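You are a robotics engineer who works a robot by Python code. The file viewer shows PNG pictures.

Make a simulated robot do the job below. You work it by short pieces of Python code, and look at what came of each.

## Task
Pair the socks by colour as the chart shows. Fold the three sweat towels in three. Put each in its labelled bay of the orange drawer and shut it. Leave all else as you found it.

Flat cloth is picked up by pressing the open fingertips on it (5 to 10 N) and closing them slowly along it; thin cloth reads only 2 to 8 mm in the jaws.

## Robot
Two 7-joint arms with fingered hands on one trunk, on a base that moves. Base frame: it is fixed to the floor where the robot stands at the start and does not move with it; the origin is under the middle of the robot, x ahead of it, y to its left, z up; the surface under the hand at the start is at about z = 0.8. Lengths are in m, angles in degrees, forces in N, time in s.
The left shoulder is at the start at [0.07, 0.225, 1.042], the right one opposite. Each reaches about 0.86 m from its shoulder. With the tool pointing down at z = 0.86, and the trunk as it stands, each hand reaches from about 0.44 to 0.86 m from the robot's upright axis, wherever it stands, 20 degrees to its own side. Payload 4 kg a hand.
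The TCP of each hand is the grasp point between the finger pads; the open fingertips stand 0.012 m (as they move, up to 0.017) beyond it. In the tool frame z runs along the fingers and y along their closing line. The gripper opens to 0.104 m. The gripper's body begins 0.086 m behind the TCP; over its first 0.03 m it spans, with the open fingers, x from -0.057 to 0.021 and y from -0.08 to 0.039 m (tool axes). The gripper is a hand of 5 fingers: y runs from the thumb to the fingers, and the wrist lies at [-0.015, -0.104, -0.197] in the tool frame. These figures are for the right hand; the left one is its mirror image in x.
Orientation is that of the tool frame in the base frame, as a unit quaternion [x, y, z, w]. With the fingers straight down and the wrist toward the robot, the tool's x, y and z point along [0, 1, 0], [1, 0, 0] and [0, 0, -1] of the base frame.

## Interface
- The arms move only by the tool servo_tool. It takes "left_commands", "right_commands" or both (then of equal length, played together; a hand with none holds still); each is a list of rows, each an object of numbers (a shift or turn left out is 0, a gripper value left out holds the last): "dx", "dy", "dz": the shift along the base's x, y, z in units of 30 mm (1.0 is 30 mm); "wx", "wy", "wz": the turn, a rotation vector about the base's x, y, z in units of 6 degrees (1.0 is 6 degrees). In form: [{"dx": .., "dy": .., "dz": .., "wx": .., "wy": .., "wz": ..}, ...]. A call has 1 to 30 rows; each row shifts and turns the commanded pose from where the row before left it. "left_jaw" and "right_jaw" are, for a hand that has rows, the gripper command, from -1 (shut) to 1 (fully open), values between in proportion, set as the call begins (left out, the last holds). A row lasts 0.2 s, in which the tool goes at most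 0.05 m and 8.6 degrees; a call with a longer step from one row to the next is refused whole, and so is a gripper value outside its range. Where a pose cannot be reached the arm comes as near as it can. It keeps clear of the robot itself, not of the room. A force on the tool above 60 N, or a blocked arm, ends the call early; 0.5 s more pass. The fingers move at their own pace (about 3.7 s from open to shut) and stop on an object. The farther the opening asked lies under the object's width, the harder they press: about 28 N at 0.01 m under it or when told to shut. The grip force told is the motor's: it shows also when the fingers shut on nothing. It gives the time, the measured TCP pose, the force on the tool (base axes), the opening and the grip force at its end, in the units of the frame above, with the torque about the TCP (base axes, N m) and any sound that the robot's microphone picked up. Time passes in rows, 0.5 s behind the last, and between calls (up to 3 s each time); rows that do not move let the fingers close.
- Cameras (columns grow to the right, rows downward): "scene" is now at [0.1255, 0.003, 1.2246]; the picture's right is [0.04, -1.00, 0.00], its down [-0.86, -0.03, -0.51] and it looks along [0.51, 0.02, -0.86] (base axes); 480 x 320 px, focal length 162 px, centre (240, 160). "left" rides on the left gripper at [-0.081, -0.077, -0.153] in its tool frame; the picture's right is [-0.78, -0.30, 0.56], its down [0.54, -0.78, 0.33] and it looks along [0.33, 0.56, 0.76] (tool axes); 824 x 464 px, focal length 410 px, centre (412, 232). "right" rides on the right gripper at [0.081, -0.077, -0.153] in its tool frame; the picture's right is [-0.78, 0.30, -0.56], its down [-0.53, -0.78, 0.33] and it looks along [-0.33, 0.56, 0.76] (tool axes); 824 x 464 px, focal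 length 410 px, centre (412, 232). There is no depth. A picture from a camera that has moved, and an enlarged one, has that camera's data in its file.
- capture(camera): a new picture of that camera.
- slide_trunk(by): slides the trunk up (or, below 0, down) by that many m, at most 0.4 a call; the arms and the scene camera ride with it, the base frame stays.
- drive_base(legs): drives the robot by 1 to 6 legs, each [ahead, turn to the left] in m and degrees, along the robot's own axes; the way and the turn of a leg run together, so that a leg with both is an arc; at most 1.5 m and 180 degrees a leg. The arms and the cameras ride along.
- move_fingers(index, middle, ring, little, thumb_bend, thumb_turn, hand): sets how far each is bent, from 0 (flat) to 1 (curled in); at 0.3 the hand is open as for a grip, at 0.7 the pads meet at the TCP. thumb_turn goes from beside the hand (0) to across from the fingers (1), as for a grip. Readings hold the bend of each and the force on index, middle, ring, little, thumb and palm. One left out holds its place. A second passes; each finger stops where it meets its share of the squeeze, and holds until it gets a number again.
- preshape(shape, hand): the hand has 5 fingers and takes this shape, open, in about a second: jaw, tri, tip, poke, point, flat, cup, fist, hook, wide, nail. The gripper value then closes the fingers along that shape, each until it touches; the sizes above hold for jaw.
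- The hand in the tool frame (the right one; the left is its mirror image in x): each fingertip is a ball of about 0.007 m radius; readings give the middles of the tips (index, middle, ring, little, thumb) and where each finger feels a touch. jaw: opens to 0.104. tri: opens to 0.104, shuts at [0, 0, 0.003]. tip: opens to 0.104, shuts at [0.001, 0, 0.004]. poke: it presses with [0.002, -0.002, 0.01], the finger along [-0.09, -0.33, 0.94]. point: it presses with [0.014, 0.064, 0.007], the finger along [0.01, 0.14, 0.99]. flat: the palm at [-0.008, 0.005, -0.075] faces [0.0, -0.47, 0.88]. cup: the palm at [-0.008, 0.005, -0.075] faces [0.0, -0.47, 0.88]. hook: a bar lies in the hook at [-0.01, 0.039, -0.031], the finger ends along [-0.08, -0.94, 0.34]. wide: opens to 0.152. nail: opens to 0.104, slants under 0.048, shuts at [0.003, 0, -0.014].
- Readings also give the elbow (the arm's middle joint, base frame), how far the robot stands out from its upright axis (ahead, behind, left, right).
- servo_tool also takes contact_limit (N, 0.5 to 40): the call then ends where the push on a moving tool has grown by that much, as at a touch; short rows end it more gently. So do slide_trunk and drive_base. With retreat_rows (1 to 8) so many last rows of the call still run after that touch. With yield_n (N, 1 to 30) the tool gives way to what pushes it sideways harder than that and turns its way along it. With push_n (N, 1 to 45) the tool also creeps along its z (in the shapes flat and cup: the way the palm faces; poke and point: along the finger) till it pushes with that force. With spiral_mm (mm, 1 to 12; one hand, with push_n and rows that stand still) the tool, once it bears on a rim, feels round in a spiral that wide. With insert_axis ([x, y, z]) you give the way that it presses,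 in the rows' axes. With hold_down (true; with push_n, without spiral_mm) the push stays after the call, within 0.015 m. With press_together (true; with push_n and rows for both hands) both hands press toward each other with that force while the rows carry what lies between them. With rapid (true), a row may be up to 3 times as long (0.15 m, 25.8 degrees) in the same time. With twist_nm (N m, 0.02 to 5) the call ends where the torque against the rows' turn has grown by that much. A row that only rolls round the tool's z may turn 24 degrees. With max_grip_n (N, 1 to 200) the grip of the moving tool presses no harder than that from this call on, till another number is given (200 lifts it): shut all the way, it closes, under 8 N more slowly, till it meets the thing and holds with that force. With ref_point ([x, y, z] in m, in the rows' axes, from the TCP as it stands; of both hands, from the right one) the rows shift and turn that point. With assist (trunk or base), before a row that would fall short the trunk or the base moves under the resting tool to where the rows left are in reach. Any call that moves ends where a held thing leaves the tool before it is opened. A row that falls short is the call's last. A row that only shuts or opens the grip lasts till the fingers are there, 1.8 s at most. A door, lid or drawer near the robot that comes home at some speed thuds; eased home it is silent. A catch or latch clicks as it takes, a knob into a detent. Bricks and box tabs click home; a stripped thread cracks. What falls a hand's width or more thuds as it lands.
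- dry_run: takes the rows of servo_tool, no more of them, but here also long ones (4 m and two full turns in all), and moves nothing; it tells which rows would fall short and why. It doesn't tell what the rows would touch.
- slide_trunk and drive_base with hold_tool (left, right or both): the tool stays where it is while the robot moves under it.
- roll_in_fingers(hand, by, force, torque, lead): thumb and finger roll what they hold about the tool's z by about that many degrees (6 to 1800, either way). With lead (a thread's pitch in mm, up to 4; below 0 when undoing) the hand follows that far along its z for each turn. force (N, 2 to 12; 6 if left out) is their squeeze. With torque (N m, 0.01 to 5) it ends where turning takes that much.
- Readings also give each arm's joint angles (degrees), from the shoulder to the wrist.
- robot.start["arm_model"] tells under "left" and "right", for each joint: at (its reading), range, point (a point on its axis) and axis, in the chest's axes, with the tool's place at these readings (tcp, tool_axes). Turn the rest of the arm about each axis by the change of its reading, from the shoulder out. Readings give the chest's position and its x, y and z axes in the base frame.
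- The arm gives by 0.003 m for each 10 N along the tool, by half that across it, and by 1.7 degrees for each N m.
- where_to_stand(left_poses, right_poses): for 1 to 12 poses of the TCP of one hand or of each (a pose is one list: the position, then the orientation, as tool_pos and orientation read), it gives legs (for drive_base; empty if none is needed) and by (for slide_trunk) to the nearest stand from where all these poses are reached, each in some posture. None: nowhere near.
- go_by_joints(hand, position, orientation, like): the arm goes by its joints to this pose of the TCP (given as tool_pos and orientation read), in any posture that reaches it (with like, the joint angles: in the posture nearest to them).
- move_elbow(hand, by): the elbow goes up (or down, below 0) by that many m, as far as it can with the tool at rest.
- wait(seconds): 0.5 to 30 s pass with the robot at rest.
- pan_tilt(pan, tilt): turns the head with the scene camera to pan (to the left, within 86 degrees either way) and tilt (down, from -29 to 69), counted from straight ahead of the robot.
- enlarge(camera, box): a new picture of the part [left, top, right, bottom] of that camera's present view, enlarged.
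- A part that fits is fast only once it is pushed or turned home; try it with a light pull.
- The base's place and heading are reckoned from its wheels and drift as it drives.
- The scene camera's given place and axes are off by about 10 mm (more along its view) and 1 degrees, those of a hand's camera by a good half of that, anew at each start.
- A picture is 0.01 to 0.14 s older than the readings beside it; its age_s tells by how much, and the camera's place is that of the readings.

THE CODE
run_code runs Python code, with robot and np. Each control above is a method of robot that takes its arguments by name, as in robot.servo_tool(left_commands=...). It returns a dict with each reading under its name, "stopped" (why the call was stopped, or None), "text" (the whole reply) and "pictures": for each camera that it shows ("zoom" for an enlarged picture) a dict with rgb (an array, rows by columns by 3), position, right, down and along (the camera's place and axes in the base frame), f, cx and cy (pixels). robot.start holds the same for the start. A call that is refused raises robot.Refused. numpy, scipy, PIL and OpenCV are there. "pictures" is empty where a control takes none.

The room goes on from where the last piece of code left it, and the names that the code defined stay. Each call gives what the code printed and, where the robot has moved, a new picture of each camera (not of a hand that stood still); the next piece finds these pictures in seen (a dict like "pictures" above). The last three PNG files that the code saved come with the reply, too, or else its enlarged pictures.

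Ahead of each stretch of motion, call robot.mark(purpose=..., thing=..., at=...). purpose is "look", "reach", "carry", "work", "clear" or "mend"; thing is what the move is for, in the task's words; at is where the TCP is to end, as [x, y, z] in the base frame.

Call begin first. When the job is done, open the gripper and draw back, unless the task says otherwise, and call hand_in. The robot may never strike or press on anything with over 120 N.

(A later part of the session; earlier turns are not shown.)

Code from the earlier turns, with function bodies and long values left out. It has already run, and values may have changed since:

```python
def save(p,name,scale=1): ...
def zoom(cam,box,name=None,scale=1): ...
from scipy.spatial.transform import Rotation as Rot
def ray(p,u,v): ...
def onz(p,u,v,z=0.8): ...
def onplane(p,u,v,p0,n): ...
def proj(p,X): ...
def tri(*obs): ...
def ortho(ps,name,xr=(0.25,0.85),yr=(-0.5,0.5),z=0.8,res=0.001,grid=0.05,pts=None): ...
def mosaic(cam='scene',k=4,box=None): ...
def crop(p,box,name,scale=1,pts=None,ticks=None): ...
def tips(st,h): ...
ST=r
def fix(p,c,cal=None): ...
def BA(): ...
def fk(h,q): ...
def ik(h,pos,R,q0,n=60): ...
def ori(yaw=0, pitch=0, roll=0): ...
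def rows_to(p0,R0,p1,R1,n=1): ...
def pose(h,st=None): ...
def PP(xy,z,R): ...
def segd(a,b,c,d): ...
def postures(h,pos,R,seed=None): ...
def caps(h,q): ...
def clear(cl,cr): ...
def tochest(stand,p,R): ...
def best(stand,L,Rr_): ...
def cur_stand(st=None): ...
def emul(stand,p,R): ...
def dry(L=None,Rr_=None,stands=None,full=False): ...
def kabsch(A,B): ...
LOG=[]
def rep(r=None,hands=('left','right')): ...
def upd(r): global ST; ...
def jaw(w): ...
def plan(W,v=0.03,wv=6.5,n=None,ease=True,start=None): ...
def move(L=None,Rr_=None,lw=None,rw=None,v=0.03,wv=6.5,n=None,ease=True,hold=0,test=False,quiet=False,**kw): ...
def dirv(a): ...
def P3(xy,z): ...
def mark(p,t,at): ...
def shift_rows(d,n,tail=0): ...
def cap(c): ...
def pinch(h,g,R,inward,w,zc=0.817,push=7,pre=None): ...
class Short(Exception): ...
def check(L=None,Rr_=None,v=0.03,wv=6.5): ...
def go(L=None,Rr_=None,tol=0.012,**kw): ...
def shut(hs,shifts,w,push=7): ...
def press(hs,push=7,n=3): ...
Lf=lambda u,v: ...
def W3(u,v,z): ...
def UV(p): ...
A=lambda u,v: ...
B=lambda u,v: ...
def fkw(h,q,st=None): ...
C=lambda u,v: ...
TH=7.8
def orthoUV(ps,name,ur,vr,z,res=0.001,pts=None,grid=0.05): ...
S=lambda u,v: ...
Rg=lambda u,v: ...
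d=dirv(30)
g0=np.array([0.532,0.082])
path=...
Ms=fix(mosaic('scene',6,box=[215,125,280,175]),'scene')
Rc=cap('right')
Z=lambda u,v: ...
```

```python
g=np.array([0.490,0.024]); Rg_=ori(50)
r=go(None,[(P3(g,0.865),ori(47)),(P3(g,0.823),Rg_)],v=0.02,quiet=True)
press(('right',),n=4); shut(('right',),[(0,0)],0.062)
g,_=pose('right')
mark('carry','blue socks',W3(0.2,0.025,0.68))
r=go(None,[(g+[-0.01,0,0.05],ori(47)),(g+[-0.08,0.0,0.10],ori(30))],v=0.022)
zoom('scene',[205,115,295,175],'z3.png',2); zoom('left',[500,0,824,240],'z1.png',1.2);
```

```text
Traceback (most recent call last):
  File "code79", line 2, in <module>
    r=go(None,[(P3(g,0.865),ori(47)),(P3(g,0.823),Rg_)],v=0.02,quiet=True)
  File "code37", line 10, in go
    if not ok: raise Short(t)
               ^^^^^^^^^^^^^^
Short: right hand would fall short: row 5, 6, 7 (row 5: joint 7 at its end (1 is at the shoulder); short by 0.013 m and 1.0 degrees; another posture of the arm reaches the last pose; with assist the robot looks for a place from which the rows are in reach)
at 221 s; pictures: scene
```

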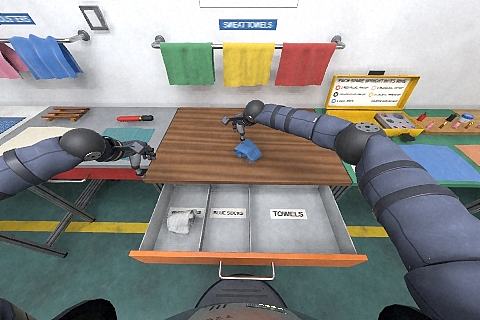

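```python
g=np.array([0.490,0.024]); Rg_=ori(44)
r=go(None,[(P3(g,0.865),ori(42)),(P3(g,0.823),Rg_)],v=0.02,quiet=True)
press(('right',),n=4); shut(('right',),[(0,0)],0.062)
g,_=pose('right')
mark('carry','blue socks',W3(0.2,0.025,0.68))
r=go(None,[(g+[-0.01,0,0.05],ori(40)),(g+[-0.08,0.0,0.10],ori(25))],v=0.022)
zoom('scene',[205,115,295,175],'z3.png',2); zoom('left',[500,0,824,240],'z1.png',1.2);
```

```text
pressed [([0.4905, 0.0245, 0.825], [-0.3, -0.5, 7.1])]
t 230.6 stopped: None | base [-0.2047, -0.0675, 8.0] chest z 1.1554
  right [0.4898, 0.0241, 0.8267] ypr [44.4  0.  -0.1] F [-2.5, -3.4, 6.7] w 0.0 gf 28.1 ff [0.0, 0.1, 0.1, 0.0, 0.0, 0.0] q [79, 11, -95, 53, -101, 41, -170]
  > right joints allow a turn about the tool's z of: [80.0, 0.0]
t 232.9 stopped: None | base [-0.2047, -0.0675, 8.0] chest z 1.1553
  right [0.4106, 0.0243, 0.9229] ypr [24.9  0.6 -0.1] F [-2.0, -0.5, -0.6] w 0.0 gf 27.7 ff [0.1, 0.0, 0.0, 0.0, 0.1, 0.0] q [91, 19, -98, 87, -121, 61, -119]
  > right joints allow a turn about the tool's z of: [100.0, -30.0]
at 234 s; pictures: scene, right, z3.png, z1.png
```

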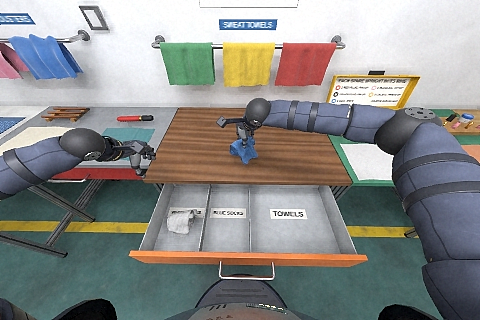

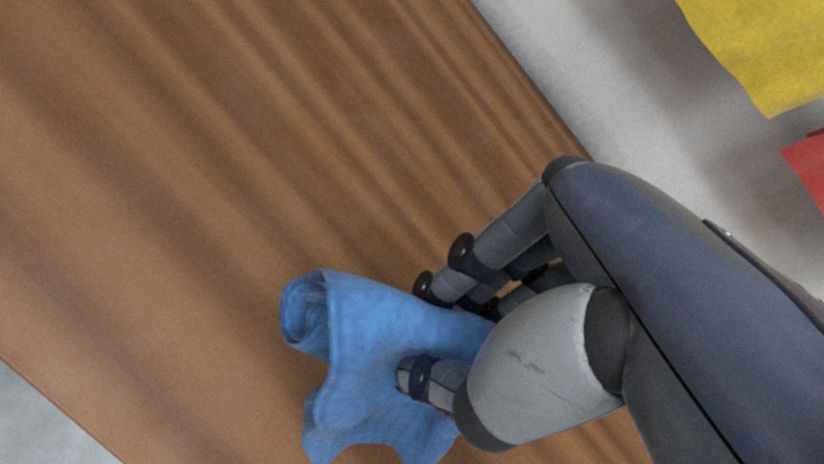

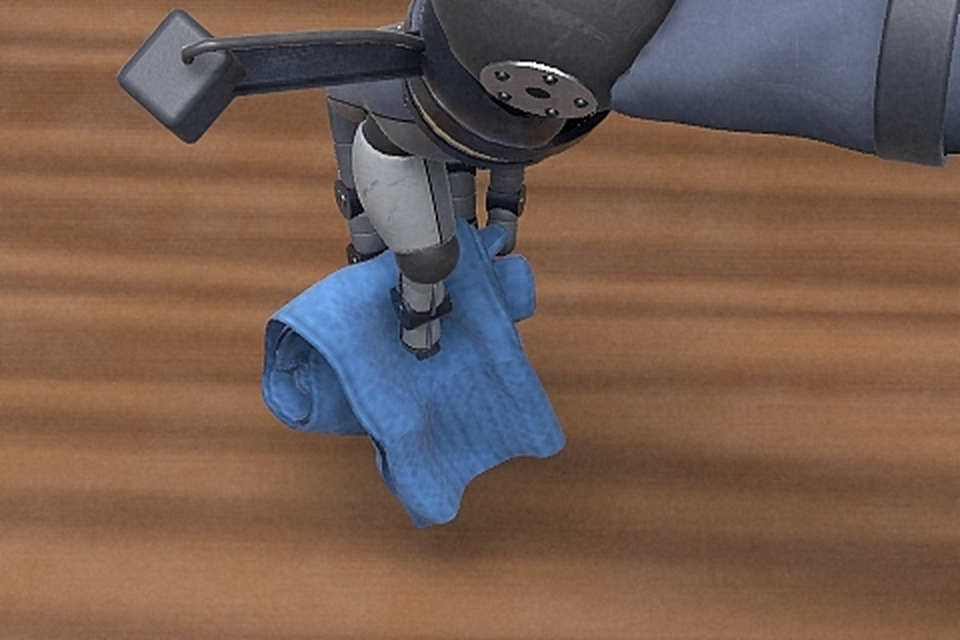

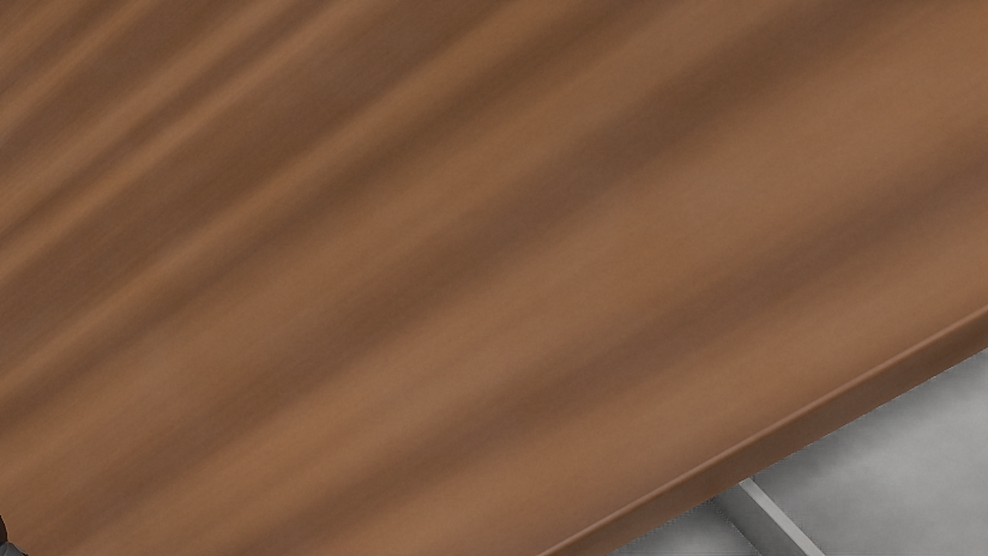

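```python
Rb=ori(TH+2)
r=go(None,[(W3(0.25,0.025,0.90),ori(TH+6)),(W3(0.19,0.027,0.80),Rb),(W3(0.185,0.027,0.72),Rb),(W3(0.195,0.027,0.685),Rb)],v=0.026)
mark('clear','blue socks',W3(0.2,-0.1,0.88))
r=go(None,[(W3(0.195,0.027,0.686),Rb),(W3(0.195,0.027,0.698),Rb)],rw=0.062,n=10,ease=False,quiet=True)
r=move(None,[(W3(0.195,0.027,0.76),Rb),(W3(0.2,-0.03,0.84),Rb),(W3(0.24,-0.16,0.89),ori(TH))],v=0.035)
M=fix(mosaic('scene',6,box=[140,170,260,260]),'scene')
orthoUV(M,'o1.png',(0.03,0.33),(-0.1,0.36),0.675,res=0.0004);
```

```text
t 241.9 stopped: None | base [-0.2047, -0.0675, 8.0] chest z 1.1554
  right [0.1883, 0.0545, 0.6884] ypr [ 9.8 -0.4  0.3] F [-2.5, -0.9, 9.8] w 0.0 gf 27.8 ff [0.0, 0.0, 0.0, 0.0, 0.0, 0.0] q [68, 2, -120, 98, -154, 79, -62]
  > right joints allow a turn about the tool's z of: [90.0, -100.0]
t 247.2 stopped: None | base [-0.2047, -0.0675, 8.0] chest z 1.1553
  right [0.2595, -0.1268, 0.8899] ypr [ 7.9 -0.  -0.2] F [-0.3, 0.0, 0.3] w 0.0242 gf 0.7 ff [0.0, 0.1, 0.0, 0.0, 0.0, 0.0] q [94, 43, -109, 132, -137, 78, -82]
  > right joints allow a turn about the tool's z of: [290.0, -60.0]
at 248 s; pictures: scene, right, o1.png
```

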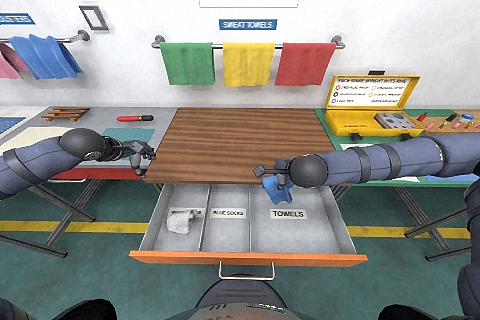

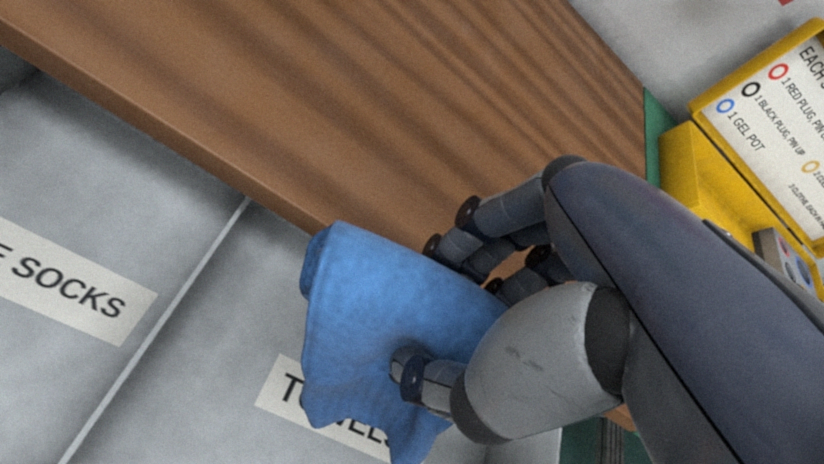

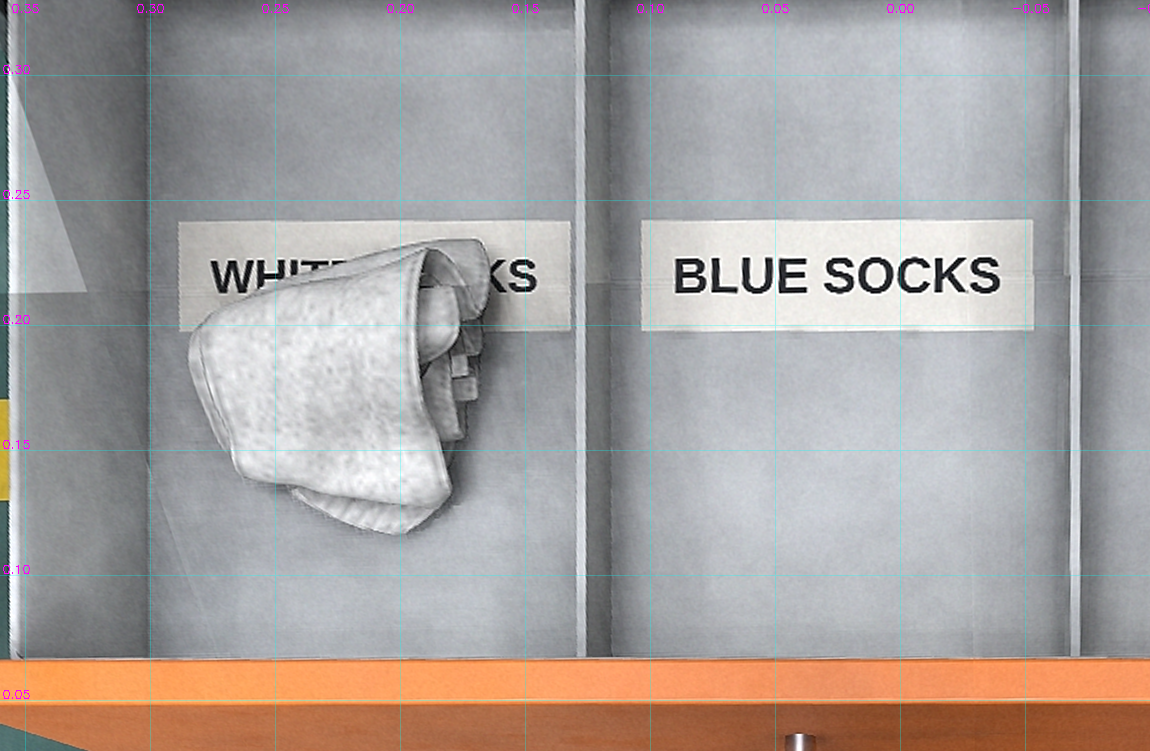

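```python
for r_ in LOG[-3:]:
    print(r_['clock'],r_['stopped'],r_['right_tool_pos'],r_['right_grip_width'],r_['right_gripper_force'],r_['right_bend'],r_['right_force'])
    print([l for l in r_['text'].split('\n') if not l.startswith(('left','right_','chest','trunk','robot','stands','head','clock'))])
zoom('scene',[240,150,320,215],'z3.png',2);
```

```text
241.9 None [0.1883, 0.0545, 0.6884] 0.0 27.8 [0.71, 0.7, 0.71, 0.72, 0.58, 1.0] [-2.5, -0.9, 9.8]
["right joints allow a turn about the tool's z of: [90.0, -100.0]"]
244.4 None [0.1905, 0.0525, 0.6943] 0.0363 0.7 [0.58, 0.57, 0.6, 0.6, 0.56, 1.0] [0.5, -0.4, -0.7]
["right joints allow a turn about the tool's z of: [110.0, -100.0]"]
247.2 None [0.2595, -0.1268, 0.8899] 0.0242 0.7 [0.62, 0.63, 0.67, 0.67, 0.59, 1.0] [-0.3, 0.0, 0.3]
["right joints allow a turn about the tool's z of: [290.0, -60.0]"]
at 248 s; pictures: z3.png
```

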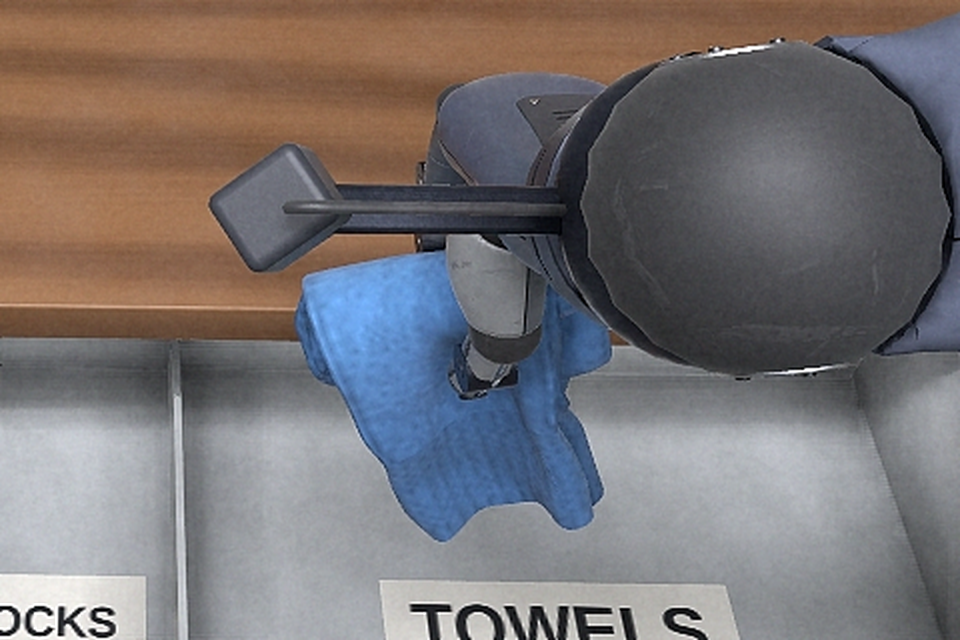

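```python
mark('mend','blue socks',W3(0.195,0.027,0.695))
r=go(None,[(W3(0.205,-0.05,0.85),Rb),(W3(0.19,0.025,0.78),Rb),(W3(0.187,0.027,0.72),Rb),(W3(0.195,0.027,0.696),Rb)],rw=0.0,v=0.024)
r=upd(robot.servo_tool(right_commands=[dict(dx=0.)]*12,right_jaw=jaw(0.075))); rep(r,('right',)); print(r['right_bend'])
zoom('scene',[190,180,280,255],'z3.png',2);
```

```text
t 251.6 stopped: None | base [-0.2047, -0.0675, 8.0] chest z 1.1553
  right [0.1895, 0.054, 0.6959] ypr [9.7 0.2 0.1] F [-1.3, -0.6, 1.5] w 0.0048 gf 27.5 ff [0.0, 0.0, 0.0, 0.0, 0.0, 0.0] q [69, 2, -120, 100, -154, 80, -62]
  > right joints allow a turn about the tool's z of: [110.0, -100.0]
t 254.7 stopped: None | base [-0.2047, -0.0675, 8.0] chest z 1.1553
  right [0.1895, 0.0538, 0.6956] ypr [9.6 0.2 0.1] F [0.1, -1.2, 0.1] w 0.0728 gf 0.1 ff [0.0, 0.0, 0.0, 0.1, 0.1, 0.0] q [69, 2, -120, 100, -154, 80, -62]
  > right joints allow a turn about the tool's z of: [110.0, -100.0]
[0.41, 0.41, 0.41, 0.41, 0.43, 0.99]
at 255 s; pictures: scene, right, z3.png
```

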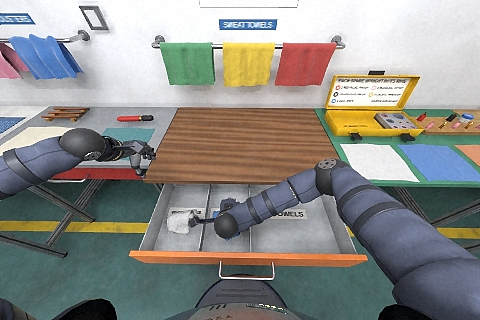

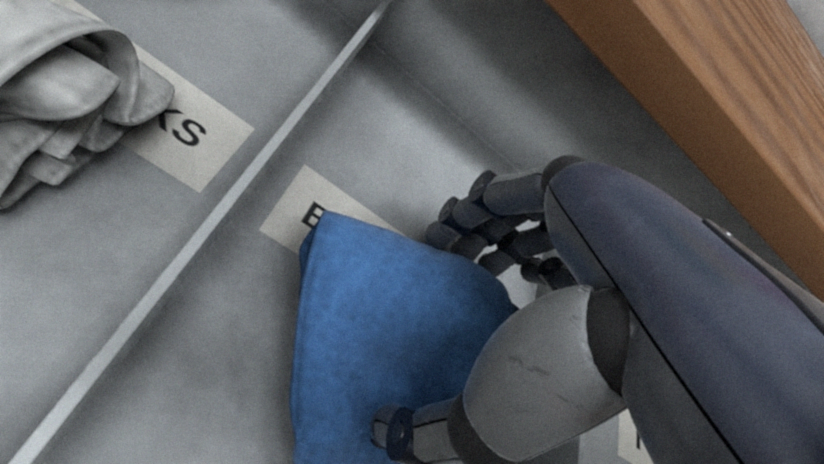

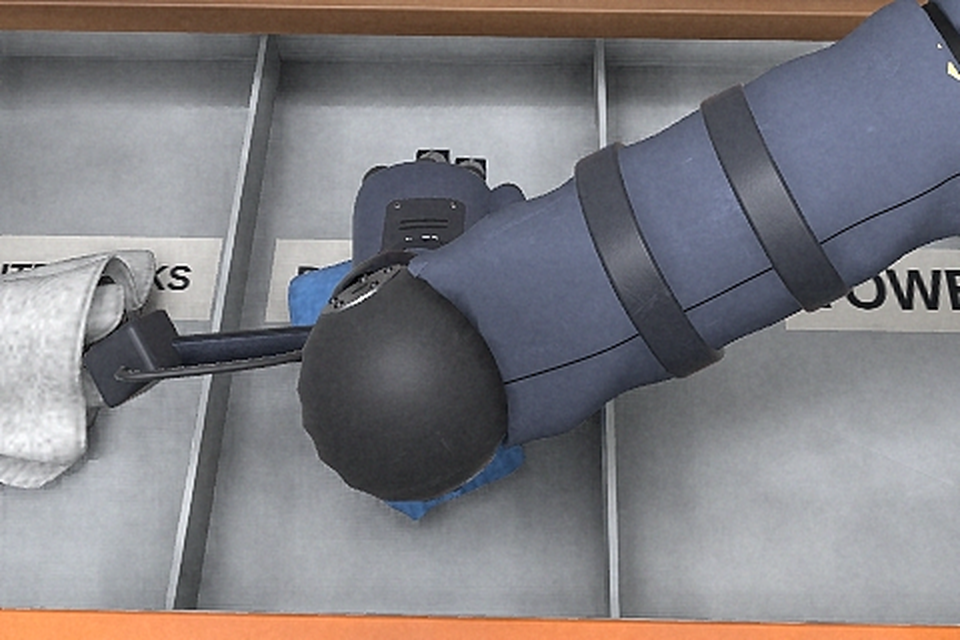

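```python
mark('clear','blue socks',W3(0.28,-0.2,0.92))
r=go(None,[(W3(0.195,0.027,0.76),Rb),(W3(0.21,-0.04,0.85),ori(TH+2,5)),(W3(0.28,-0.2,0.93),ori(TH,20))],v=0.035)
M=fix(mosaic('scene',6,box=[140,170,260,260]),'scene')
orthoUV(M,'o1.png',(0.03,0.33),(-0.1,0.36),0.675,res=0.0004);
```

```text
t 257.8 stopped: None | base [-0.2047, -0.0675, 8.0] chest z 1.155
  right [0.3045, -0.16, 0.931] ypr [ 7.8 19.7  0.1] F [-0.7, -1.0, 0.1] w 0.0728 gf 0.0 ff [0.0, 0.1, 0.1, 0.1, 0.0, 0.1] q [99, 51, -118, 137, -160, 78, -76]
  > right joints allow a turn about the tool's z of: [290.0, -60.0]
at 258 s; pictures: scene, right, o1.png
```

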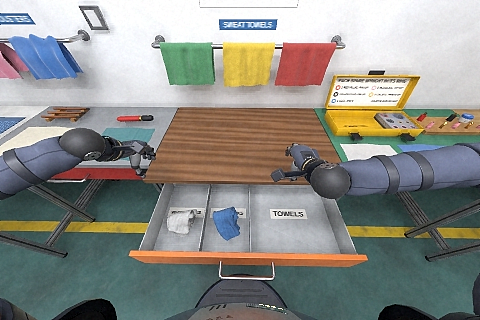

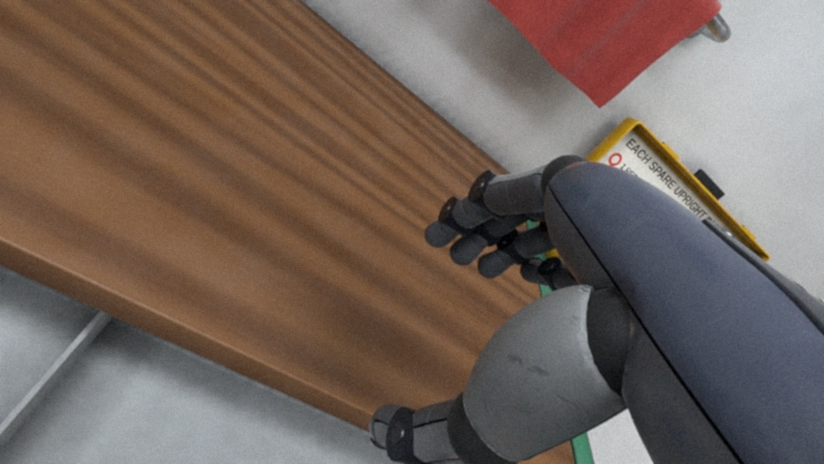

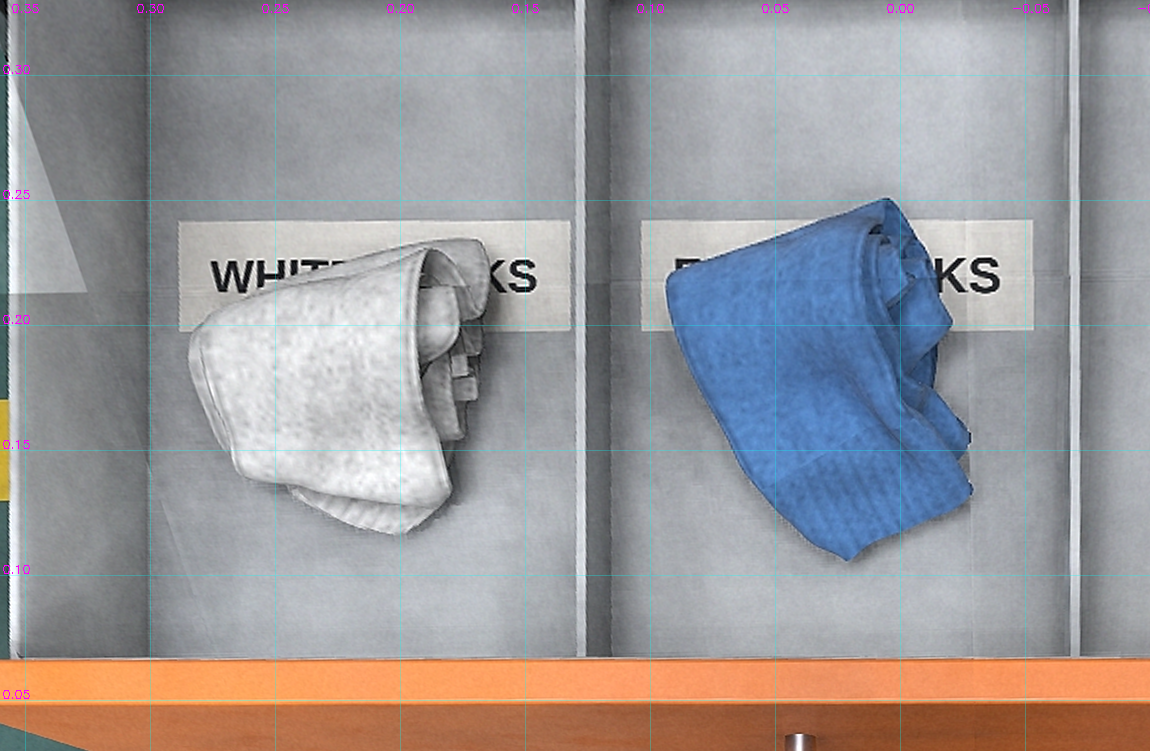

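```python
zoom('scene',[205,200,262,245],'z3.png',2)
x0,y0,hd,zc=cur_stand(); Qb=Rot.from_euler('z',hd,degrees=True)
def B3(x,y,z): return Qb.apply([x,y,0])+[x0,y0,z]
for z in (0.88,0.82,0.77,0.70):
    W=[(B3(0.35,0.25,0.85),ori(hd-40,20)),(B3(0.25,0.1,z),ori(hd-90,45))]+[(B3(x,0.0,z),ori(hd-90,45)) for x in (0.22,0.18,0.14,0.1,0.06,0.02,-0.02,-0.06,-0.1,-0.14)]
    print(z,dry(W,None)[:170])
```

```text
0.88 left hand would fall short: row 5, 6, 7, 8, 9, 10, 11, 12 (row 5: joint 4 at its end (1 is at the shoulder); short by 0.021 m and 0.0 degrees; no clear posture reaches th
0.82 left hand would fall short: row 10, 11, 12 (row 10: the arm would meet the robot's body; short by 0.027 m and 0.0 degrees; no clear posture reaches the last pose from her
0.77 left hand would fall short: row 10, 11, 12 (row 10: the arm would meet the robot's body; short by 0.027 m and 0.0 degrees; no clear posture reaches the last pose from her
0.7 left hand would fall short: row 10, 11, 12 (row 10: the arm would meet the robot's body; short by 0.027 m and 0.0 degrees; no clear posture reaches the last pose from her
at 258 s; pictures: scene, z3.png
```

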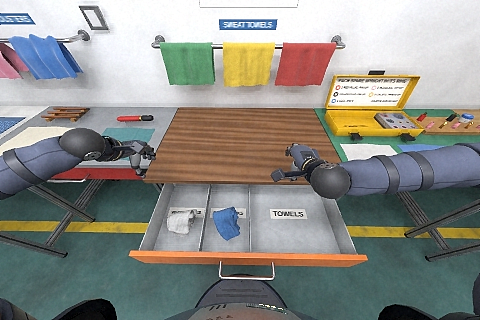

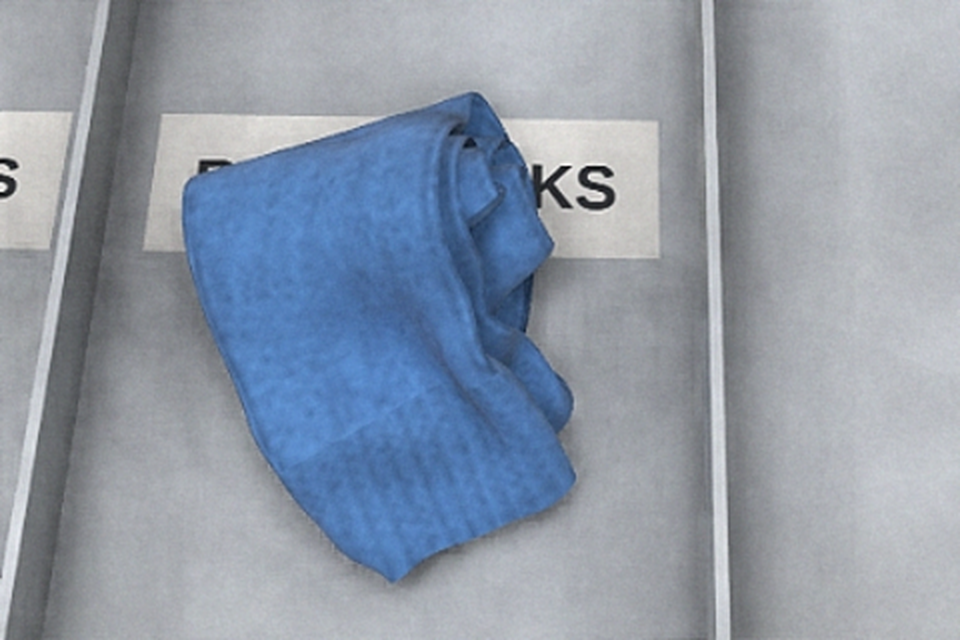

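```python
def grip_ori(h,beta=45,gamma=0,yaw=0):
    # side-edge grip: beta = how far the fingers point out of the cloth plane; gamma = turn about the rail's direction (index up -> forward)
    s=1 if h=='right' else -1; b=np.radians(beta)
    z=np.array([np.sin(b),s*np.cos(b),0]); y=np.array([np.cos(b),-s*np.sin(b),0]); x=np.cross(y,z)
    return Rot.from_euler('z',TH+yaw,degrees=True)*Rot.from_euler('y',gamma,degrees=True)*Rot.from_matrix(np.stack([x,y,z],1))
print(grip_ori('right').apply([1,0,0]),grip_ori('left').apply([1,0,0]),grip_ori('right',55,90).apply([[1,0,0],[0,0,1]]))
def stUV(u,v,hd,z=1.155): return (*W3(u,v,0)[:2],TH+hd,z)
TV={'green':(0.343,0.108),'yellow':(0.06,-0.172),'red':(-0.207,-0.44)}
for name,st in (('yellow',stUV(-0.03,-0.04,0)),('red',stUV(-0.03,-0.07,-10)),('green',stUV(-0.03,-0.02,10))):
    for h,v in (('left',TV[name][0]-0.02),('right',TV[name][1]+0.02)):
        ps=postures(h,*tochest(st,W3(0.775,v,1.015),grip_ori(h,48)),seed=[40,30,-20,80,20,-30,30])
        print(name,h,[q.round().astype(int).tolist() for q in ps][:4])
st=stUV(-0.27,-0.04,-10)
for h,v in (('left',-0.115),('right',-0.305)):
    for u,z,gm in ((0.27,1.07,30),(0.14,0.93,55),(0.27,0.81,75),(0.16,0.72,85)):
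        ps=postures(h,*tochest(st,W3(u,v,z),grip_ori(h,55,gm)),seed=[40,30,-20,80,20,-30,30])
        print(h,u,z,[q.round().astype(int).tolist() for q in ps][:4])
```

```text
[-0.  0.  1.] [ 0.  0. -1.] [[ 0.9907  0.1357  0.    ]
 [-0.0778  0.5683 -0.8192]]
yellow left [[40, -21, 14, 70, 8, -19, 57], [40, -17, 9, 69, 3, -19, 69], [39, -11, 0, 69, -7, -19, 88], [40, -2, -14, 69, -20, -21, 116]]
yellow right [[40, -17, 14, 71, 14, -21, 56], [39, -13, 8, 71, 9, -21, 67], [39, -7, -1, 71, 0, -20, 86], [40, 2, -14, 71, -12, -21, 112]]
red left [[47, -21, -8, 52, -75, -26, 154], [48, -16, -18, 52, -68, -31, 157], [55, -5, -46, 52, -48, -44, 170]]
red right [[53, 10, -6, 46, 76, -19, 27], [53, 14, -16, 46, 83, -15, 29], [55, 17, -24, 46, 90, -12, 30], [68, 28, -71, 46, 80, 8, 81]]
green left [[52, 9, -6, 47, 73, -19, 29], [53, 13, -16, 47, 79, -15, 33], [54, 17, -26, 47, 86, -11, 35], [65, 27, -64, 47, 81, 5, 74]]
green right [[46, -21, -6, 54, -73, -25, 151], [47, -16, -17, 54, -66, -31, 155], [55, -3, -48, 54, -46, -44, 170]]
left 0.27 1.07 [[28, -21, -32, 122, -44, -102, 107], [36, -9, -39, 122, -32, -112, 120]]
left 0.14 0.93 []
left 0.27 0.81 [[22, -21, -14, 95, -24, -108, 110], [27, -7, -27, 95, -5, -111, 126], [41, 11, -50, 95, 25, -107, 151], [52, 17, -65, 95, 39, -100, 163]]
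left 0.16 0.72 [[4, -21, -19, 100, -23, -106, 113], [11, -7, -30, 100, -6, -110, 129], [27, 11, -53, 100, 23, -106, 156], [40, 18, -70, 100, 38, -98, 170]]
right 0.27 1.07 [[33, -18, 11, 128, -4, -100, 66], [32, 3, -1, 128, 9, -99, 89], [36, 30, -18, 128, 24, -91, 117], [50, 50, -40, 128, 32, -79, 138]]
right 0.14 0.93 [[12, 20, -5, 141, 22, -113, 103], [16, 39, -16, 141, 34, -103, 123], [38, 63, -45, 141, 43, -85, 145], [53, 67, -62, 141, 45, -80, 151]]
right 0.27 0.81 [[30, -20, 17, 95, -23, -103, 62], [27, -1, -2, 95, 0, -107, 83], [33, 21, -26, 95, 27, -101, 107], [46, 36, -51, 95, 46, -89, 123]]
right 0.16 0.72 [[13, -20, 17, 103, -23, -104, 59], [10, 0, -1, 103, -1, -108, 81], [16, 26, -25, 103, 27, -102, 109], [33, 42, -53, 103, 46, -88, 127]]
at 258 s; pictures: none, as the robot has not moved
```

```python
q0=np.array(ST['right_joint angles']); print(q0)
tgt=W3(0.50,-0.21,1.03); Rt=grip_ori('right',48)
ps=postures('right',*tochest(cur_stand(),tgt,Rt),seed=[40,30,-20,80,20,-30,30])
for q in ps:
    F=[fkw('right',q0+(q-q0)*s) for s in np.linspace(0,1,11)]
    path=np.array([UV(f[0]) for f in F]); el=np.array([UV(f[2][3]) for f in F])
    print(q.round(),'u',path[:,0].min().round(2),path[:,0].max().round(2),'z',path[:,2].min().round(3),path[:,2].max().round(3),'v',path[:,1].min().round(2),path[:,1].max().round(2),'elbow',el[-1].round(2),el[:,2].min().round(2))
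print(check([(W3(0.40,0.22,0.99),grip_ori('left',48,40,-10)),(W3(0.50,0.11,1.03),grip_ori('left',48))]))
```

```text
[  99.1   50.6 -117.5  137.2 -160.    77.9  -76.1]
[ 26. -13.  13.  99.  18. -37.  58.] u 0.14 0.5 z 0.927 1.359 v -0.21 0.12 elbow [ 0.02 -0.19  0.87] 0.87
[ 25.  -6.   6.  99.  13. -35.  71.] u 0.16 0.5 z 0.922 1.316 v -0.21 0.12 elbow [ 0.01 -0.23  0.86] 0.86
[ 24.   4.  -4.  99.   6. -33.  90.] u 0.19 0.5 z 0.918 1.258 v -0.21 0.1 elbow [ 0.01 -0.29  0.86] 0.86
[ 27.  17. -16.  99.  -4. -33. 116.] u 0.21 0.5 z 0.914 1.183 v -0.21 0.07 elbow [ 0.02 -0.35  0.88] 0.88
[ 38.  36. -42.  99. -19. -38. 156.] u 0.24 0.5 z 0.91 1.087 v -0.21 0.02 elbow [ 0.04 -0.45  0.95] 0.95
[ 47.  42. -56.  99. -22. -41. 170.] u 0.25 0.5 z 0.908 1.059 v -0.21 -0.01 elbow [ 0.05 -0.47  0.99] 0.99
(True, 'every row is in reach')
at 258 s; pictures: scene
```

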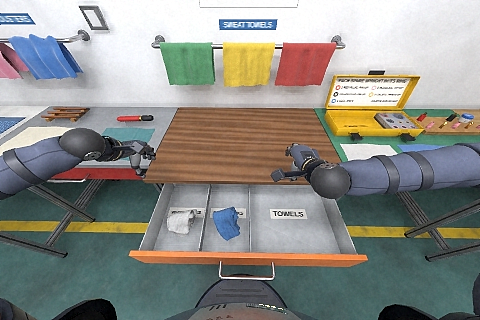

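```python
mark('reach','yellow towel',W3(0.775,-0.152,1.015))
r=upd(robot.go_by_joints(hand='right',position=[float(a) for a in tgt],orientation=[float(a) for a in Rt.as_quat()],like=[33,28,-30,99,-13,-35,138])); rep(r,('right',))
```

```text
t 265.2 stopped: None | base [-0.2047, -0.0675, 8.0] chest z 1.1561
  right [0.5241, -0.1401, 1.0298] ypr [-40.1   0.2  90.3] F [-1.2, -1.7, -2.2] w 0.0728 gf 0.0 ff [0.0, 0.1, 0.0, 0.0, 0.0, 0.0] q [67, 47, -84, 98, 155, 47, 12]
at 265 s; pictures: scene, right
```

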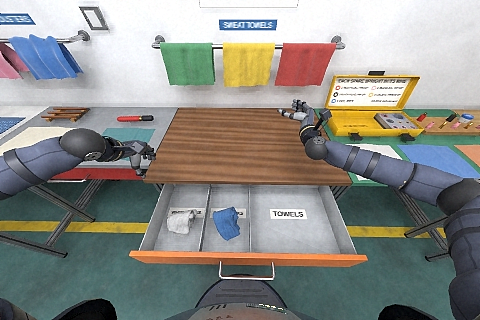

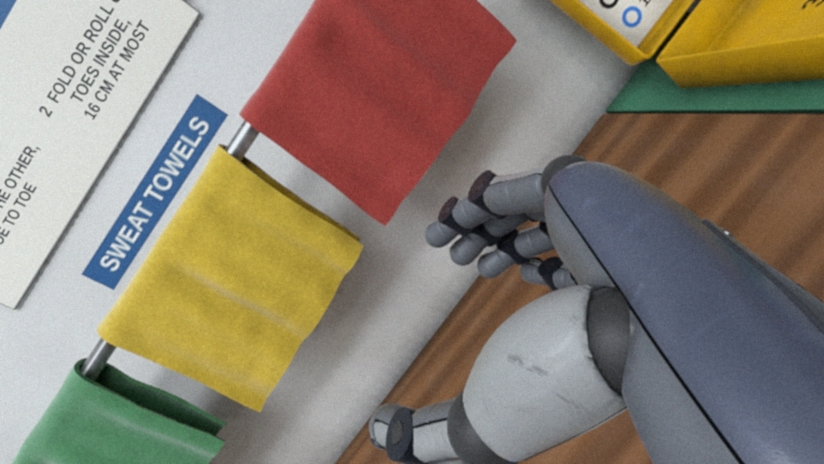

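```python
stR=stUV(-0.03,-0.04,0); stB=stUV(-0.27,-0.04,-10)
Wr=[(W3(0.70,-0.19,1.02),grip_ori('right',48)),(W3(0.775,-0.152,1.015),grip_ori('right',48)),(W3(0.6,-0.152,1.12),grip_ori('right',50,15)),(W3(0.50,-0.152,1.2),grip_ori('right',50,20)),(W3(0.27,-0.305,1.07),grip_ori('right',55,30)),(W3(0.14,-0.305,0.93),grip_ori('right',55,45)),(W3(0.27,-0.305,0.81),grip_ori('right',55,60)),(W3(0.16,-0.305,0.72),grip_ori('right',55,70))]
print(dry(None,Wr,[stR]*4+[stB]*4))
q0=np.array(ST['right_joint angles']); p0=pose('right')[0]
for tgt in (W3(0.50,-0.21,1.03),W3(0.56,-0.21,1.03),W3(0.56,-0.21,1.08)):
  ps=postures('right',*tochest(cur_stand(),tgt,Rt),seed=[40,30,-20,80,20,-30,30])
  for q in ps:
    F=np.array([fkw('right',q0+(q-q0)*s)[0] for s in np.linspace(0,1,11)])
    dev=np.linalg.norm(F-(p0+(tgt-p0)*np.linspace(0,1,11)[:,None]),axis=1).max()
    print(UV(tgt).round(2),q.round(),'dev',dev.round(3),'zmin',F[:,2].min().round(3))
```

```text
right hand would fall short: row 3, 4, 5, 6, 7, 8 (row 3: joint 5 at its end (1 is at the shoulder); short by 0.162 m and 12.0 degrees; another posture of the arm reaches the last pose; with assist the robot looks for a place from which the rows are in reach)
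[ 0.5  -0.21  1.03] [ 26. -13.  13.  99.  18. -37.  58.] dev 0.308 zmin 1.03
[ 0.5  -0.21  1.03] [ 25.  -6.   6.  99.  13. -34.  71.] dev 0.285 zmin 1.03
[ 0.5  -0.21  1.03] [ 24.   4.  -3.  99.   6. -33.  90.] dev 0.256 zmin 1.03
[ 0.5  -0.21  1.03] [ 27.  17. -16.  99.  -4. -32. 116.] dev 0.225 zmin 1.03
[ 0.5  -0.21  1.03] [ 38.  36. -42.  99. -19. -37. 156.] dev 0.185 zmin 1.013
[ 0.5  -0.21  1.03] [ 47.  42. -55.  99. -22. -41. 170.] dev 0.177 zmin 0.987
[ 0.56 -0.21  1.03] [ 35. -11.  14.  83.  19. -31.  56.] dev 0.289 zmin 1.03
[ 0.56 -0.21  1.03] [ 34.  -5.   7.  83.  16. -29.  68.] dev 0.268 zmin 1.03
[ 0.56 -0.21  1.03] [ 34.   3.  -3.  83.   9. -27.  87.] dev 0.241 zmin 1.03
[ 0.56 -0.21  1.03] [ 35.  13. -15.  83.  -2. -26. 111.] dev 0.213 zmin 1.03
[ 0.56 -0.21  1.03] [ 41.  25. -34.  83. -14. -28. 143.] dev 0.182 zmin 1.03
[ 0.56 -0.21  1.03] [ 52.  35. -55.  83. -22. -33. 169.] dev 0.164 zmin 1.006
[ 0.56 -0.21  1.08] [ 39. -13.  15.  87.  14. -37.  59.] dev 0.307 zmin 1.03
[ 0.56 -0.21  1.08] [ 38.  -5.   6.  87.  11. -36.  73.] dev 0.279 zmin 1.03
[ 0.56 -0.21  1.08] [ 38.   5.  -5.  87.   7. -34.  92.] dev 0.244 zmin 1.03
[ 0.56 -0.21  1.08] [ 41.  17. -20.  87.  -0. -33. 116.] dev 0.209 zmin 1.03
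[ 0.56 -0.21  1.08] [ 48.  30. -39.  87.  -8. -34. 144.] dev 0.179 zmin 1.03
[ 0.56 -0.21  1.08] [ 54.  34. -49.  87. -11. -35. 155.] dev 0.17 zmin 1.03
at 265 s; pictures: scene
```

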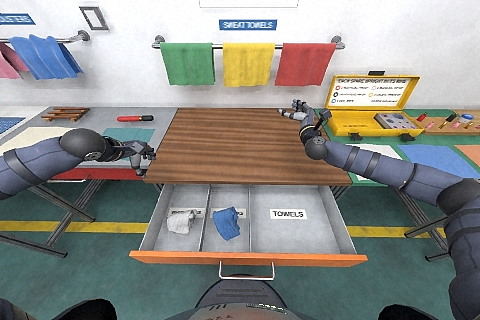

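```python
tgt=W3(0.56,-0.21,1.04)
r=upd(robot.go_by_joints(hand='right',position=[float(a) for a in tgt],orientation=[float(a) for a in Rt.as_quat()],like=[47,30,-43,84,-16,-31,153])); rep(r,('right',))
print(dry(None,Wr,[stR]*4+[stB]*4))
```

```text
t 266.5 stopped: None | base [-0.2047, -0.0675, 8.0] chest z 1.1553
  right [0.5833, -0.132, 1.0399] ypr [-40.3  -0.2  90. ] F [-0.7, 0.1, -3.5] w 0.0728 gf 0.1 ff [0.0, 0.1, 0.0, 0.1, 0.0, 0.0] q [69, 40, -80, 84, 157, 39, 10]
right hand would fall short: row 3, 4, 5, 6, 7, 8 (row 3: joint 5 at its end (1 is at the shoulder); short by 0.154 m and 12.0 degrees; another posture of the arm reaches the last pose; with assist the robot looks for a place from which the rows are in reach)
at 266 s; pictures: scene, right
```

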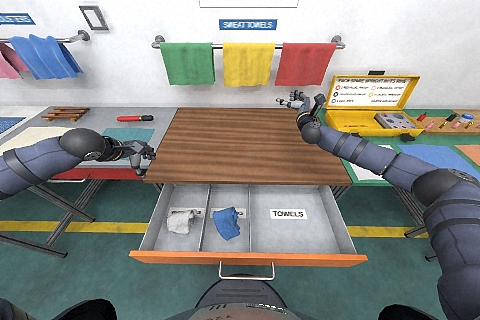

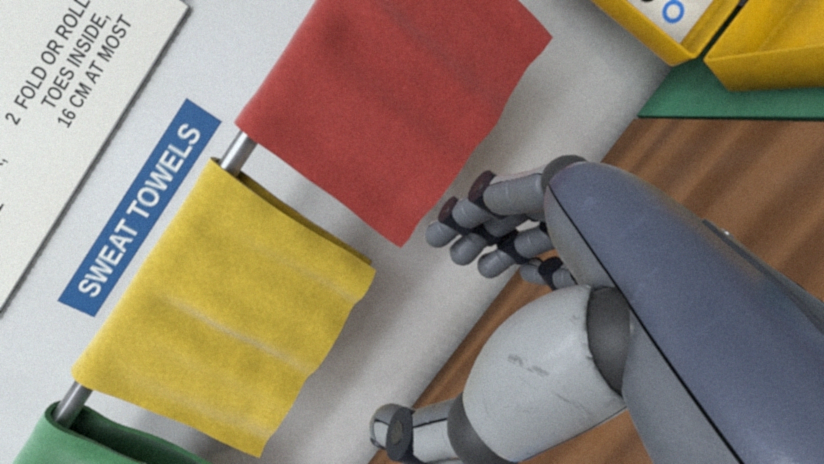

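```python
q0=np.array(ST['right_joint angles']); p0=pose('right')[0]
for tgt,gm,be in ((W3(0.56,-0.21,1.12),-22,48),(W3(0.56,-0.17,1.12),-25,40),(W3(0.56,-0.15,1.10),-20,32)):
  ps=postures('right',*tochest(cur_stand(),tgt,grip_ori('right',be,gm)),seed=[40,30,-20,80,20,-30,30])
  for q in ps:
    F=np.array([fkw('right',q0+(q-q0)*s)[0] for s in np.linspace(0,1,11)])
    dev=np.linalg.norm(F-(p0+(tgt-p0)*np.linspace(0,1,11)[:,None]),axis=1).max()
    print(UV(tgt).round(2),gm,be,q.round(),'dev',dev.round(3),'zmin',F[:,2].min().round(3))
```

```text
[ 0.56 -0.21  1.12] -22 48 [38.  2. -2. 78. 44. -5. 48.] dev 0.171 zmin 1.041
[ 0.56 -0.21  1.12] -22 48 [38.  3. -3. 78. 33. -4. 61.] dev 0.172 zmin 1.041
[ 0.56 -0.21  1.12] -22 48 [38.  4. -5. 78. 15. -4. 81.] dev 0.176 zmin 1.041
[ 0.56 -0.21  1.12] -22 48 [ 38.   6.  -8.  78. -14.  -4. 112.] dev 0.185 zmin 1.041
[ 0.56 -0.17  1.12] -25 40 [ 43.  15. -23.  73.  63.   6.  47.] dev 0.094 zmin 1.041
[ 0.56 -0.17  1.12] -25 40 [ 42.  12. -19.  73.  38.   4.  68.] dev 0.118 zmin 1.041
[ 0.56 -0.17  1.12] -25 40 [ 42.  11. -18.  73.  25.   4.  81.] dev 0.129 zmin 1.041
[ 0.56 -0.15  1.1 ] -20 32 [ 51.  25. -43.  72.  81.   9.  48.] dev 0.052 zmin 1.041
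[ 0.56 -0.15  1.1 ] -20 32 [ 48.  21. -35.  72.  59.   5.  63.] dev 0.078 zmin 1.041
[ 0.56 -0.15  1.1 ] -20 32 [ 47.  20. -31.  72.  34.   3.  85.] dev 0.099 zmin 1.041
at 266 s; pictures: none, as the robot has not moved
```

```python
cs=cur_stand()
for tgt,gm,be in ((W3(0.56,-0.21,1.12),-22,48),(W3(0.56,-0.17,1.12),-25,40),(W3(0.56,-0.15,1.10),-20,32),(W3(0.56,-0.12,1.10),-20,15),(W3(0.56,-0.12,1.12),-35,25),(W3(0.56,-0.12,1.06),-5,10)):
  for mid in ([],[(W3(0.56,-0.2,1.13),grip_ori('right',55,-35))],[(W3(0.56,-0.15,1.05),grip_ori('right',25,10))]):
    W=[(tgt,grip_ori('right',be,gm))]+mid+[(W3(0.54,-0.21,1.03),grip_ori('right',48))]
    print(gm,be,len(mid),dry(None,W+Wr,[cs]*len(W)+[stR]*4+[stB]*4)[:130])
```

```text
-22 48 0 right hand would fall short: row 5, 6, 7, 8, 9, 10 (row 5: joint 5 at its end (1 is at the shoulder); short by 0.16 m and 12.0 deg
-22 48 1 right hand would fall short: row 6, 7, 8, 9, 10, 11 (row 6: joint 5 at its end (1 is at the shoulder); short by 0.158 m and 12.0 d
-22 48 1 right hand would fall short: row 6, 7, 8, 9, 10, 11 (row 6: joint 5 at its end (1 is at the shoulder); short by 0.154 m and 12.0 d
-25 40 0 right hand would fall short: row 5, 6, 7, 8, 9, 10 (row 5: joint 5 at its end (1 is at the shoulder); short by 0.158 m and 12.0 de
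-25 40 1 right hand would fall short: row 6, 7, 8, 9, 10, 11 (row 6: joint 5 at its end (1 is at the shoulder); short by 0.154 m and 12.0 d
-25 40 1 right hand would fall short: row 6, 7, 8, 9, 10, 11 (row 6: joint 5 at its end (1 is at the shoulder); short by 0.154 m and 12.0 d
-20 32 0 right hand would fall short: row 5, 6, 7, 8, 9, 10 (row 5: joint 5 at its end (1 is at the shoulder); short by 0.158 m and 12.0 de
-20 32 1 right hand would fall short: row 6, 7, 8, 9, 10, 11 (row 6: joint 5 at its end (1 is at the shoulder); short by 0.158 m and 12.0 d
-20 32 1 right hand would fall short: row 6, 7, 8, 9, 10, 11 (row 6: joint 5 at its end (1 is at the shoulder); short by 0.154 m and 12.0 d
-20 15 0 every row is in reach
-20 15 1 right hand would fall short: row 6, 7, 8, 9, 10, 11 (row 6: joint 5 at its end (1 is at the shoulder); short by 0.158 m and 12.0 d
-20 15 1 every row is in reach
-35 25 0 right hand would fall short: row 5, 6, 7, 8, 9, 10 (row 5: joint 5 at its end (1 is at the shoulder); short by 0.158 m and 12.0 de
-35 25 1 right hand would fall short: row 6, 7, 8, 9, 10, 11 (row 6: joint 5 at its end (1 is at the shoulder); short by 0.158 m and 12.0 d
-35 25 1 right hand would fall short: row 6, 7, 8, 9, 10, 11 (row 6: joint 5 at its end (1 is at the shoulder); short by 0.154 m and 12.0 d
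-5 10 0 every row is in reach
-5 10 1 right hand would fall short: row 6, 7, 8, 9, 10, 11 (row 6: joint 5 at its end (1 is at the shoulder); short by 0.154 m and 12.0 d
-5 10 1 every row is in reach
at 266 s; pictures: scene
```

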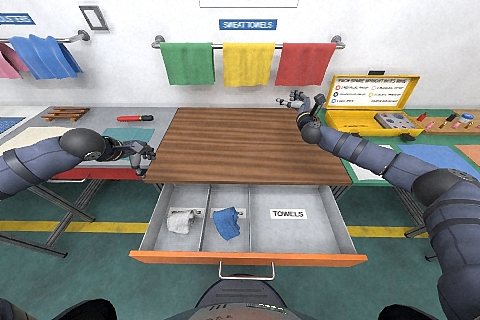

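```python
Rw=[(W3(0.56,-0.12,1.06),grip_ori('right',10,-5)),(W3(0.56,-0.15,1.05),grip_ori('right',25,10)),(W3(0.55,-0.205,1.03),grip_ori('right',48))]
Lw=[(W3(0.41,0.23,0.99),grip_ori('left',48,42,-10)),(W3(0.49,0.16,1.02),grip_ori('left',48,18)),(W3(0.55,0.10,1.03),grip_ori('left',48))]
r=go(Lw,Rw,lw=0.04,rw=0.04,v=0.035)
print(dry(None,Wr,[stR]*4+[stB]*4))
```

```text
t 271.7 stopped: None | base [-0.2047, -0.0675, 8.0] chest z 1.1549
  left [0.5321, 0.1737, 1.0299] ypr [ 55.9   0.4 -89.5] F [0.9, -1.0, 2.5] w 0.0374 gf 0.1 ff [0.0, 0.0, 0.1, 0.1, 0.1, 0.1] q [44, 26, -42, 85, -20, -34, 151]
  right [0.5728, -0.1284, 1.03] ypr [-40.1   0.1  90.1] F [-0.9, -1.3, -2.8] w 0.04 gf 0.1 ff [0.1, 0.1, 0.1, 0.1, 0.0, 0.0] q [91, 38, -116, 86, 157, 48, 36]
  > left joints allow a turn about the tool's z of: [20.0, -150.0]
  > right joints allow a turn about the tool's z of: [0.0, -120.0]
right hand would fall short: row 3, 4, 5, 6, 7, 8 (row 3: joint 5 at its end (1 is at the shoulder); short by 0.161 m and 12.0 degrees; another posture of the arm reaches the last pose; with assist the robot looks for a place from which the rows are in reach)
at 272 s; pictures: scene, right, left
```

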